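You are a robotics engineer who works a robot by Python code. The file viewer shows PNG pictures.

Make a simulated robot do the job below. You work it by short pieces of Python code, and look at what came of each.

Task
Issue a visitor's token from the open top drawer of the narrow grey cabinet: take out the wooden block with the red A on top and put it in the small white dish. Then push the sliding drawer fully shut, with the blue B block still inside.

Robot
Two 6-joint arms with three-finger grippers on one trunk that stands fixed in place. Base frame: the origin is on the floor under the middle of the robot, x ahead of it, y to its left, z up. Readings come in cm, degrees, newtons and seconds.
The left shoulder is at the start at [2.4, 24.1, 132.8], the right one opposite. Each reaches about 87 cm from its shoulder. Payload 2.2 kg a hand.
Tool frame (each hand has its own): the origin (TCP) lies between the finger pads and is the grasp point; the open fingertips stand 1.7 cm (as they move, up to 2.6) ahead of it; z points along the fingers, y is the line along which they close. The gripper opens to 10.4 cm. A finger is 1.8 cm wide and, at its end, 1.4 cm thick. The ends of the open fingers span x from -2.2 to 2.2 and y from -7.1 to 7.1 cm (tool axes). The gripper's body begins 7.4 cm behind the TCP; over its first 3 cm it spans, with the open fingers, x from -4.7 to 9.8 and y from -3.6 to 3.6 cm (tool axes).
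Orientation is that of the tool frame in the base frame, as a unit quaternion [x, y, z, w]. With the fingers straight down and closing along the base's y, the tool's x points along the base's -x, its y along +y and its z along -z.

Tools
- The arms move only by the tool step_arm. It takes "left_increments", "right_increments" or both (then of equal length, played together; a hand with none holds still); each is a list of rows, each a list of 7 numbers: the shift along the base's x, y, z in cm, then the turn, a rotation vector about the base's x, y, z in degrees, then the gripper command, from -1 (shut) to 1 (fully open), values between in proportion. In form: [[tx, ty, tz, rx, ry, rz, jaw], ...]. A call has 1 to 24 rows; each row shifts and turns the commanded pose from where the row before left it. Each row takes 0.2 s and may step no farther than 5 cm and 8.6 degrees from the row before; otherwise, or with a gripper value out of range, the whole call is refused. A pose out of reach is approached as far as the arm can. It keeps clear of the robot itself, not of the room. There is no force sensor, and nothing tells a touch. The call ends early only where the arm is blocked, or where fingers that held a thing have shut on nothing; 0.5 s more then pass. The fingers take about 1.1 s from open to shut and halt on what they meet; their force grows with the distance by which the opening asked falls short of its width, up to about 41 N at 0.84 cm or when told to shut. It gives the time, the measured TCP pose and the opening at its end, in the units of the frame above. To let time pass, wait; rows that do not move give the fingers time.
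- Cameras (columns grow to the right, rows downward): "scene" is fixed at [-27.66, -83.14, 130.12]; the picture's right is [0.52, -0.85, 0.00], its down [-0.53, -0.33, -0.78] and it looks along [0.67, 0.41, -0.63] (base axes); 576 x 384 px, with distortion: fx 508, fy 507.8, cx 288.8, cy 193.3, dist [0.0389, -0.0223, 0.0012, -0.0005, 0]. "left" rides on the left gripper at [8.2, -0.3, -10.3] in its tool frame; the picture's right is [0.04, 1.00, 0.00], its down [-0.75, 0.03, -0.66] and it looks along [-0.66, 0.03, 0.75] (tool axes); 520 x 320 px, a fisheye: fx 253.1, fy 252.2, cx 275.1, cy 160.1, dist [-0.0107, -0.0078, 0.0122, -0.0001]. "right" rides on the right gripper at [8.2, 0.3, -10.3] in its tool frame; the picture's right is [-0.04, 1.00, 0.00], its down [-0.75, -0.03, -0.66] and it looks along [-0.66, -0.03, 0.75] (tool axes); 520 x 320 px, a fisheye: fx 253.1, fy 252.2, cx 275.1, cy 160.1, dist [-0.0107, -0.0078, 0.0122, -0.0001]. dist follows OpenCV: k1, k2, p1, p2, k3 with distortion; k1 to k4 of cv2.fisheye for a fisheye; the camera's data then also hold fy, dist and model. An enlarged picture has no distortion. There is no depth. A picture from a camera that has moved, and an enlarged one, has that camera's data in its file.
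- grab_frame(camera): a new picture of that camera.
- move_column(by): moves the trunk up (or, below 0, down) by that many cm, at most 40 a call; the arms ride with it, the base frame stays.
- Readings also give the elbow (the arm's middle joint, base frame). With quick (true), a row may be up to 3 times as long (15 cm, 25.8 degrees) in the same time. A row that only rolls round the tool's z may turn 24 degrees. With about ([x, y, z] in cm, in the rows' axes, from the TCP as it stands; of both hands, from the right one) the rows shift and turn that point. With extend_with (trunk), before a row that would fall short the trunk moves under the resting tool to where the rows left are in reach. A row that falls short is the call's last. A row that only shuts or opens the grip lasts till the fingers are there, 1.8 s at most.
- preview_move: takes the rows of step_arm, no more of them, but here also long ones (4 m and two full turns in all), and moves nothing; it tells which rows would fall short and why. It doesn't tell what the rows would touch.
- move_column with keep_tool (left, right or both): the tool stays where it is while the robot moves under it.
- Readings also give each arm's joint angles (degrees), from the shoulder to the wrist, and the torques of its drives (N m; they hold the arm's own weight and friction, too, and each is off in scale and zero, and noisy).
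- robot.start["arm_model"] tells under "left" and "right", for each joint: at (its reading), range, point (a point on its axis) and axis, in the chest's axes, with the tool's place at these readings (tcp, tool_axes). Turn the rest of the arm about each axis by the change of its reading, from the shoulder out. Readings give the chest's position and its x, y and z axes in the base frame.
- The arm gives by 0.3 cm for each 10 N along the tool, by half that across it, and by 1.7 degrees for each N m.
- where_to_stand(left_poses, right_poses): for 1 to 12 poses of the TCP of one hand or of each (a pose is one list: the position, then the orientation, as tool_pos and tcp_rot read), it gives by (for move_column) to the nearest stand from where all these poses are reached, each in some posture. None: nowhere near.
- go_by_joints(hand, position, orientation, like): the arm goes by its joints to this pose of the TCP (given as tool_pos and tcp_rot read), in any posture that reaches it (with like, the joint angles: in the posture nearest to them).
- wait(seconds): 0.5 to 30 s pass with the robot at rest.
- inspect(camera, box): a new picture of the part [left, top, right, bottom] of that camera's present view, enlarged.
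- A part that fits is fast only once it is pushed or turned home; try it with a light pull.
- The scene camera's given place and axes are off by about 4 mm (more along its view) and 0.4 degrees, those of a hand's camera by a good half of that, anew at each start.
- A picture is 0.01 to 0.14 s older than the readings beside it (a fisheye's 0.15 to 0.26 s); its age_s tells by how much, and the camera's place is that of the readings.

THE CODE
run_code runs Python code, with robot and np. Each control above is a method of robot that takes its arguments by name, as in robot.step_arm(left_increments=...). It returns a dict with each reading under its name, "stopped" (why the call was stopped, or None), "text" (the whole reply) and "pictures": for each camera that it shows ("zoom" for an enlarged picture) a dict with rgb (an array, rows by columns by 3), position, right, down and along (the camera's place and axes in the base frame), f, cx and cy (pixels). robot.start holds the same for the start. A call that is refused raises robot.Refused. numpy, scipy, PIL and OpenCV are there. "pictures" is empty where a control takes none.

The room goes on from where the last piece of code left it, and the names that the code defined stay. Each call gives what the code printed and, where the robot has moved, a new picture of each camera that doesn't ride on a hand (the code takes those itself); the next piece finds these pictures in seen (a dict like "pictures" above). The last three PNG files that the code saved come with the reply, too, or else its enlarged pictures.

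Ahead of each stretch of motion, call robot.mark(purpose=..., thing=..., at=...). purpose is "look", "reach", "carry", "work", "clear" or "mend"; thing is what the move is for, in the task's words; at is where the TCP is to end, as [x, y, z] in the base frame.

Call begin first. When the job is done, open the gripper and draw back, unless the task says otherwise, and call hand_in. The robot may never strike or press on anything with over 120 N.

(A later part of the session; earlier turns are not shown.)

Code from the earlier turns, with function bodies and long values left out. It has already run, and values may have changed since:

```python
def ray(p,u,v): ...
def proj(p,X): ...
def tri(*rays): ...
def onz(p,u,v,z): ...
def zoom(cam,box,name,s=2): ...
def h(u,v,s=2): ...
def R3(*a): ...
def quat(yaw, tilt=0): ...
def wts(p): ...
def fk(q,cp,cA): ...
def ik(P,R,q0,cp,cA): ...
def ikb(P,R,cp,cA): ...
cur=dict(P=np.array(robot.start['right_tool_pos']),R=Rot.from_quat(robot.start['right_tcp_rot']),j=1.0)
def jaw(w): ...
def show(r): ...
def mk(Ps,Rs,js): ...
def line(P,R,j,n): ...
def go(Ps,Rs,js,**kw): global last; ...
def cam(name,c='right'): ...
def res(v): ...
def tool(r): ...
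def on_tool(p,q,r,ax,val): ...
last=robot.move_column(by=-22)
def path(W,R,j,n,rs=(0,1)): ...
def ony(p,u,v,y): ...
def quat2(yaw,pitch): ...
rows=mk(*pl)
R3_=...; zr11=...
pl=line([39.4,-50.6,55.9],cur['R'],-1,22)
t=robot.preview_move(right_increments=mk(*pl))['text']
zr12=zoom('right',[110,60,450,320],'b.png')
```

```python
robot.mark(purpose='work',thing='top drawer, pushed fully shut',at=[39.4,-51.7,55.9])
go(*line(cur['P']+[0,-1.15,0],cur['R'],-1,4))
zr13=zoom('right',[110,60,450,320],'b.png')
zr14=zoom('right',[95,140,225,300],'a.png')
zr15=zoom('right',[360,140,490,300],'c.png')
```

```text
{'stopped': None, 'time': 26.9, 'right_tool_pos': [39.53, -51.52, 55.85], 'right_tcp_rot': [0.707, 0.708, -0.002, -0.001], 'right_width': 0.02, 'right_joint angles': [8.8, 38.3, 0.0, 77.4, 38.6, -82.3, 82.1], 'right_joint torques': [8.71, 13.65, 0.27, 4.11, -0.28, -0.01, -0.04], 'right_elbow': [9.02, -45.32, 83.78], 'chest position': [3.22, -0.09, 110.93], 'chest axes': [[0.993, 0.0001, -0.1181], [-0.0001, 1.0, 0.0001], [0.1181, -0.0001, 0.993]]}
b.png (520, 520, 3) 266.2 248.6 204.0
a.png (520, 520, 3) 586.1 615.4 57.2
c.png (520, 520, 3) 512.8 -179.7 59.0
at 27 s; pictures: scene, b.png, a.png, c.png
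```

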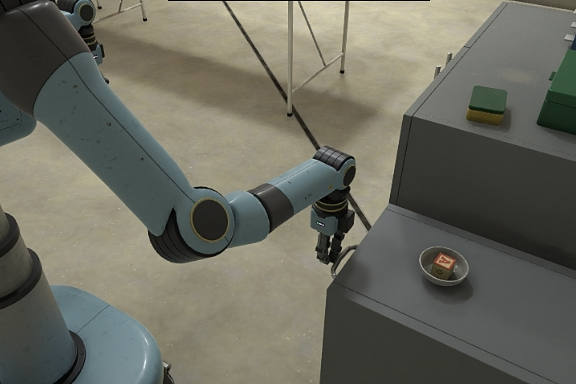

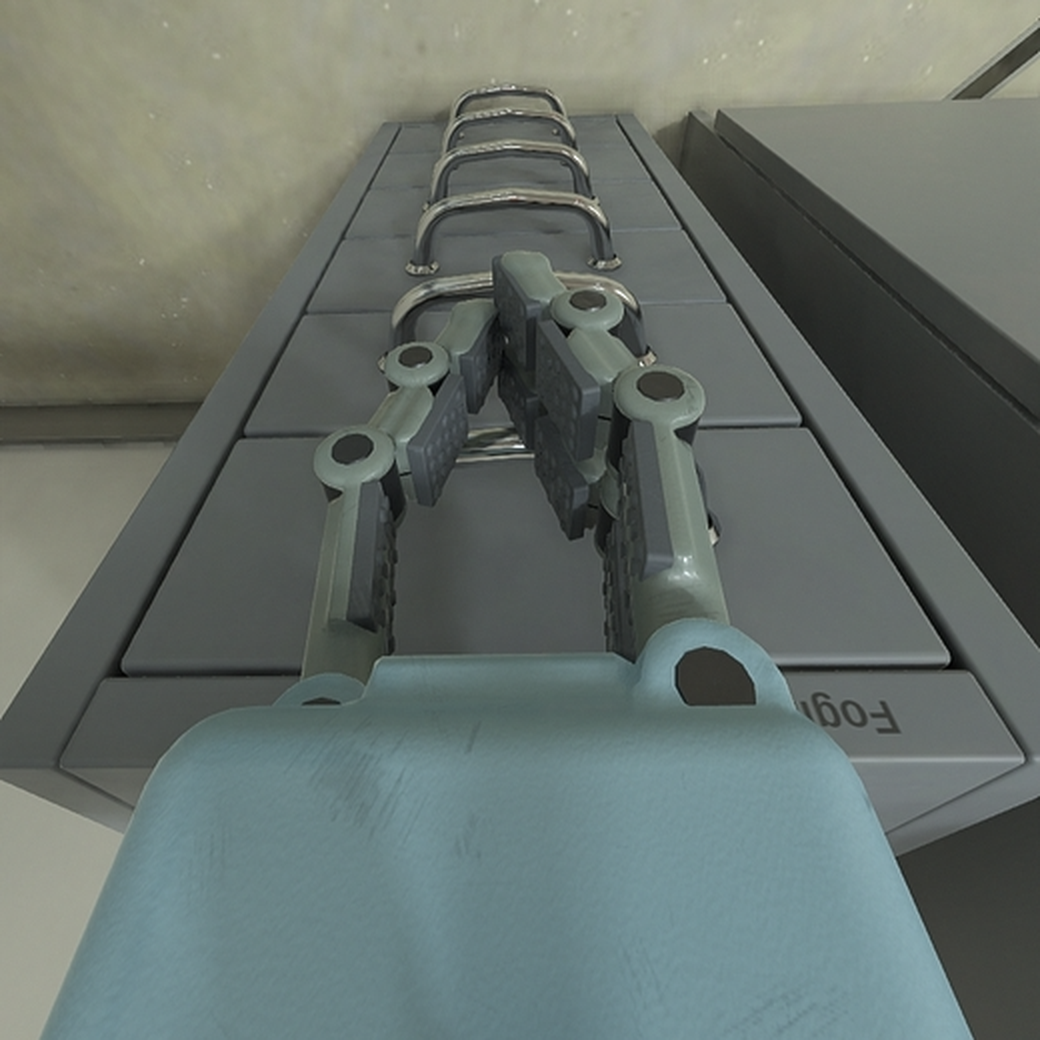

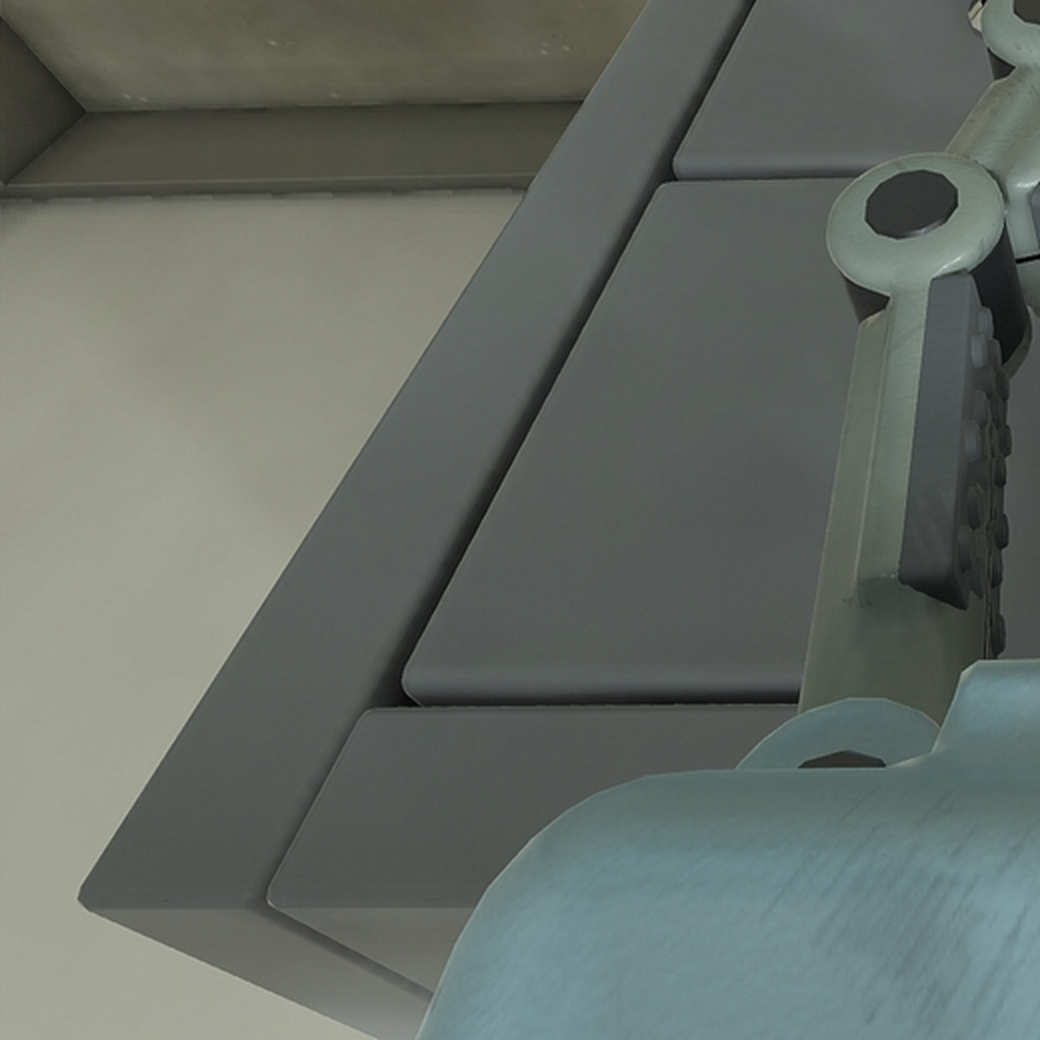

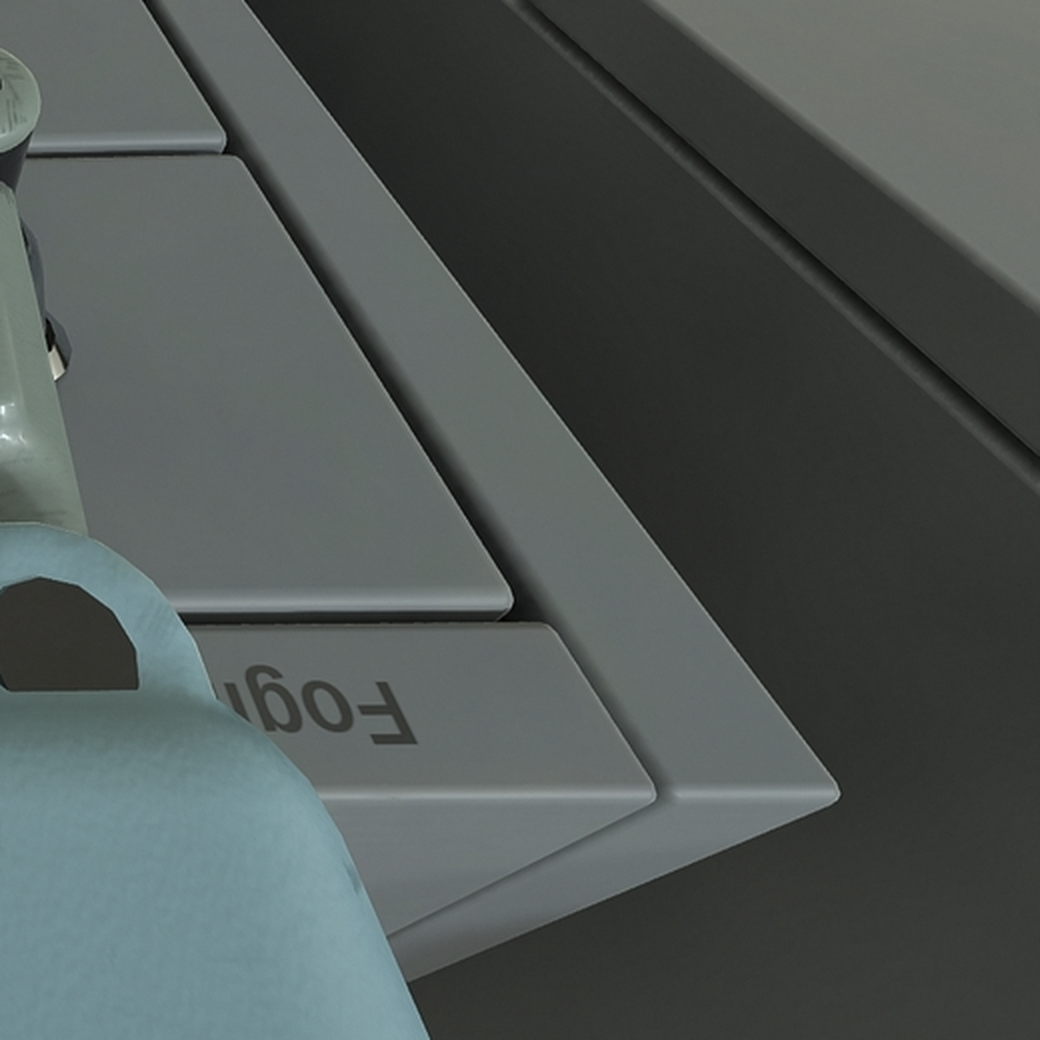

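```python
pl=path([[39.4,-48,56.6],[39.2,-42,60.5],[39,-37,65]],cur['R'],1,10,rs=(0.12,1))
t=robot.preview_move(right_increments=mk(*pl))['text'];print(t)
robot.mark(purpose='clear',thing='top drawer, now shut',at=[39,-37,65])
go(*pl)
R5=cam('a.png')
u,v=proj(R5,[40,-58.2,52]);print(u,v)
zr16=zoom('right',[150,90,410,320],'b.png')
zs15=zoom('scene',[290,190,490,330],'c.png')
```

```text
every row is in reach
{'stopped': None, 'time': 29.3, 'right_tool_pos': [39.16, -36.92, 65.0], 'right_tcp_rot': [0.707, 0.707, -0.001, 0.002], 'right_width': 10.37, 'right_joint angles': [6.5, 27.7, 0.0, 108.1, 28.6, -105.6, 98.5], 'right_joint torques': [9.5, 7.3, -0.03, 5.17, 0.22, -0.22, -0.09], 'right_elbow': [7.83, -39.92, 80.41], 'chest position': [3.22, -0.08, 110.93], 'chest axes': [[0.993, 0.0, -0.1181], [0.0, 1.0, 0.0], [0.1181, 0.0, 0.993]]}
286.18813407976154 206.14637931598344
b.png (520, 520, 3) 383.7 247.4 159.1
c.png (384, 576, 3) 1396.8 10.9 9.2
at 29 s; pictures: scene, a.png, b.png, c.png
```

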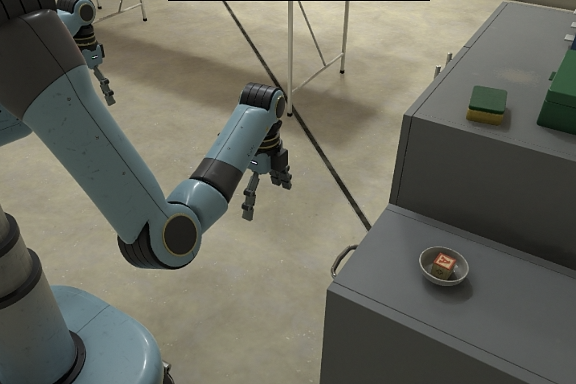

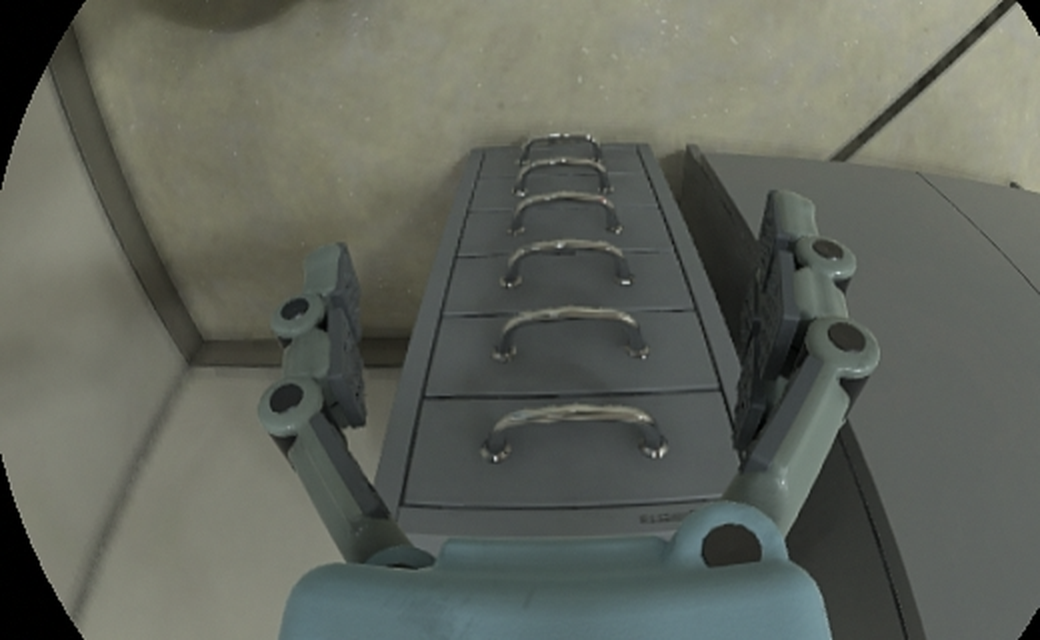

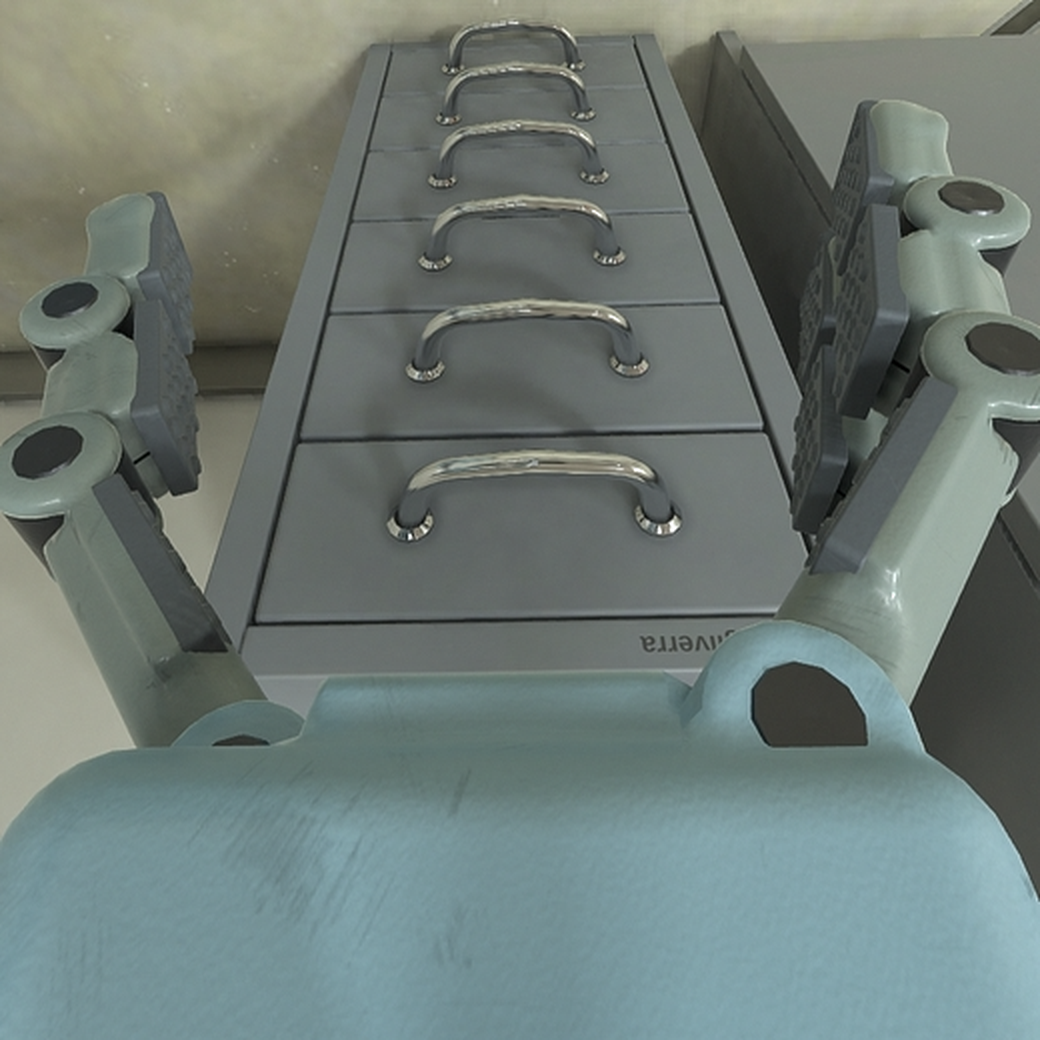

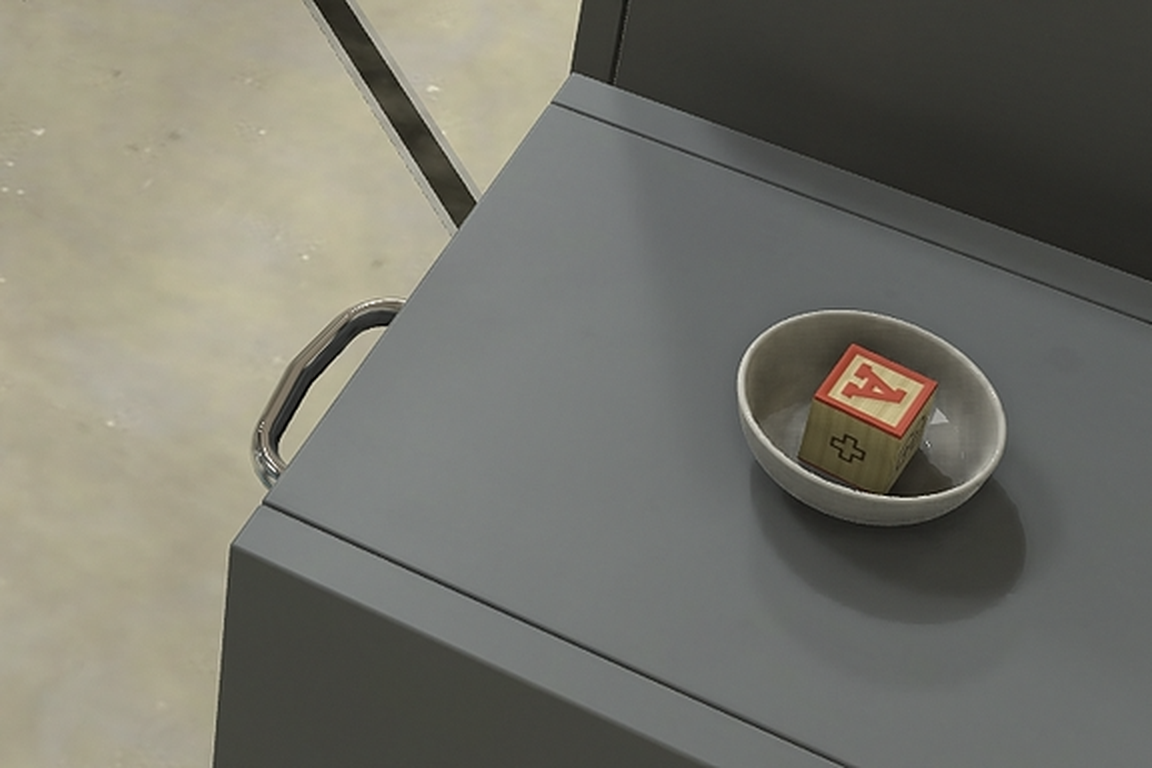

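Request:
hand_in()

```text
Handed in.
```

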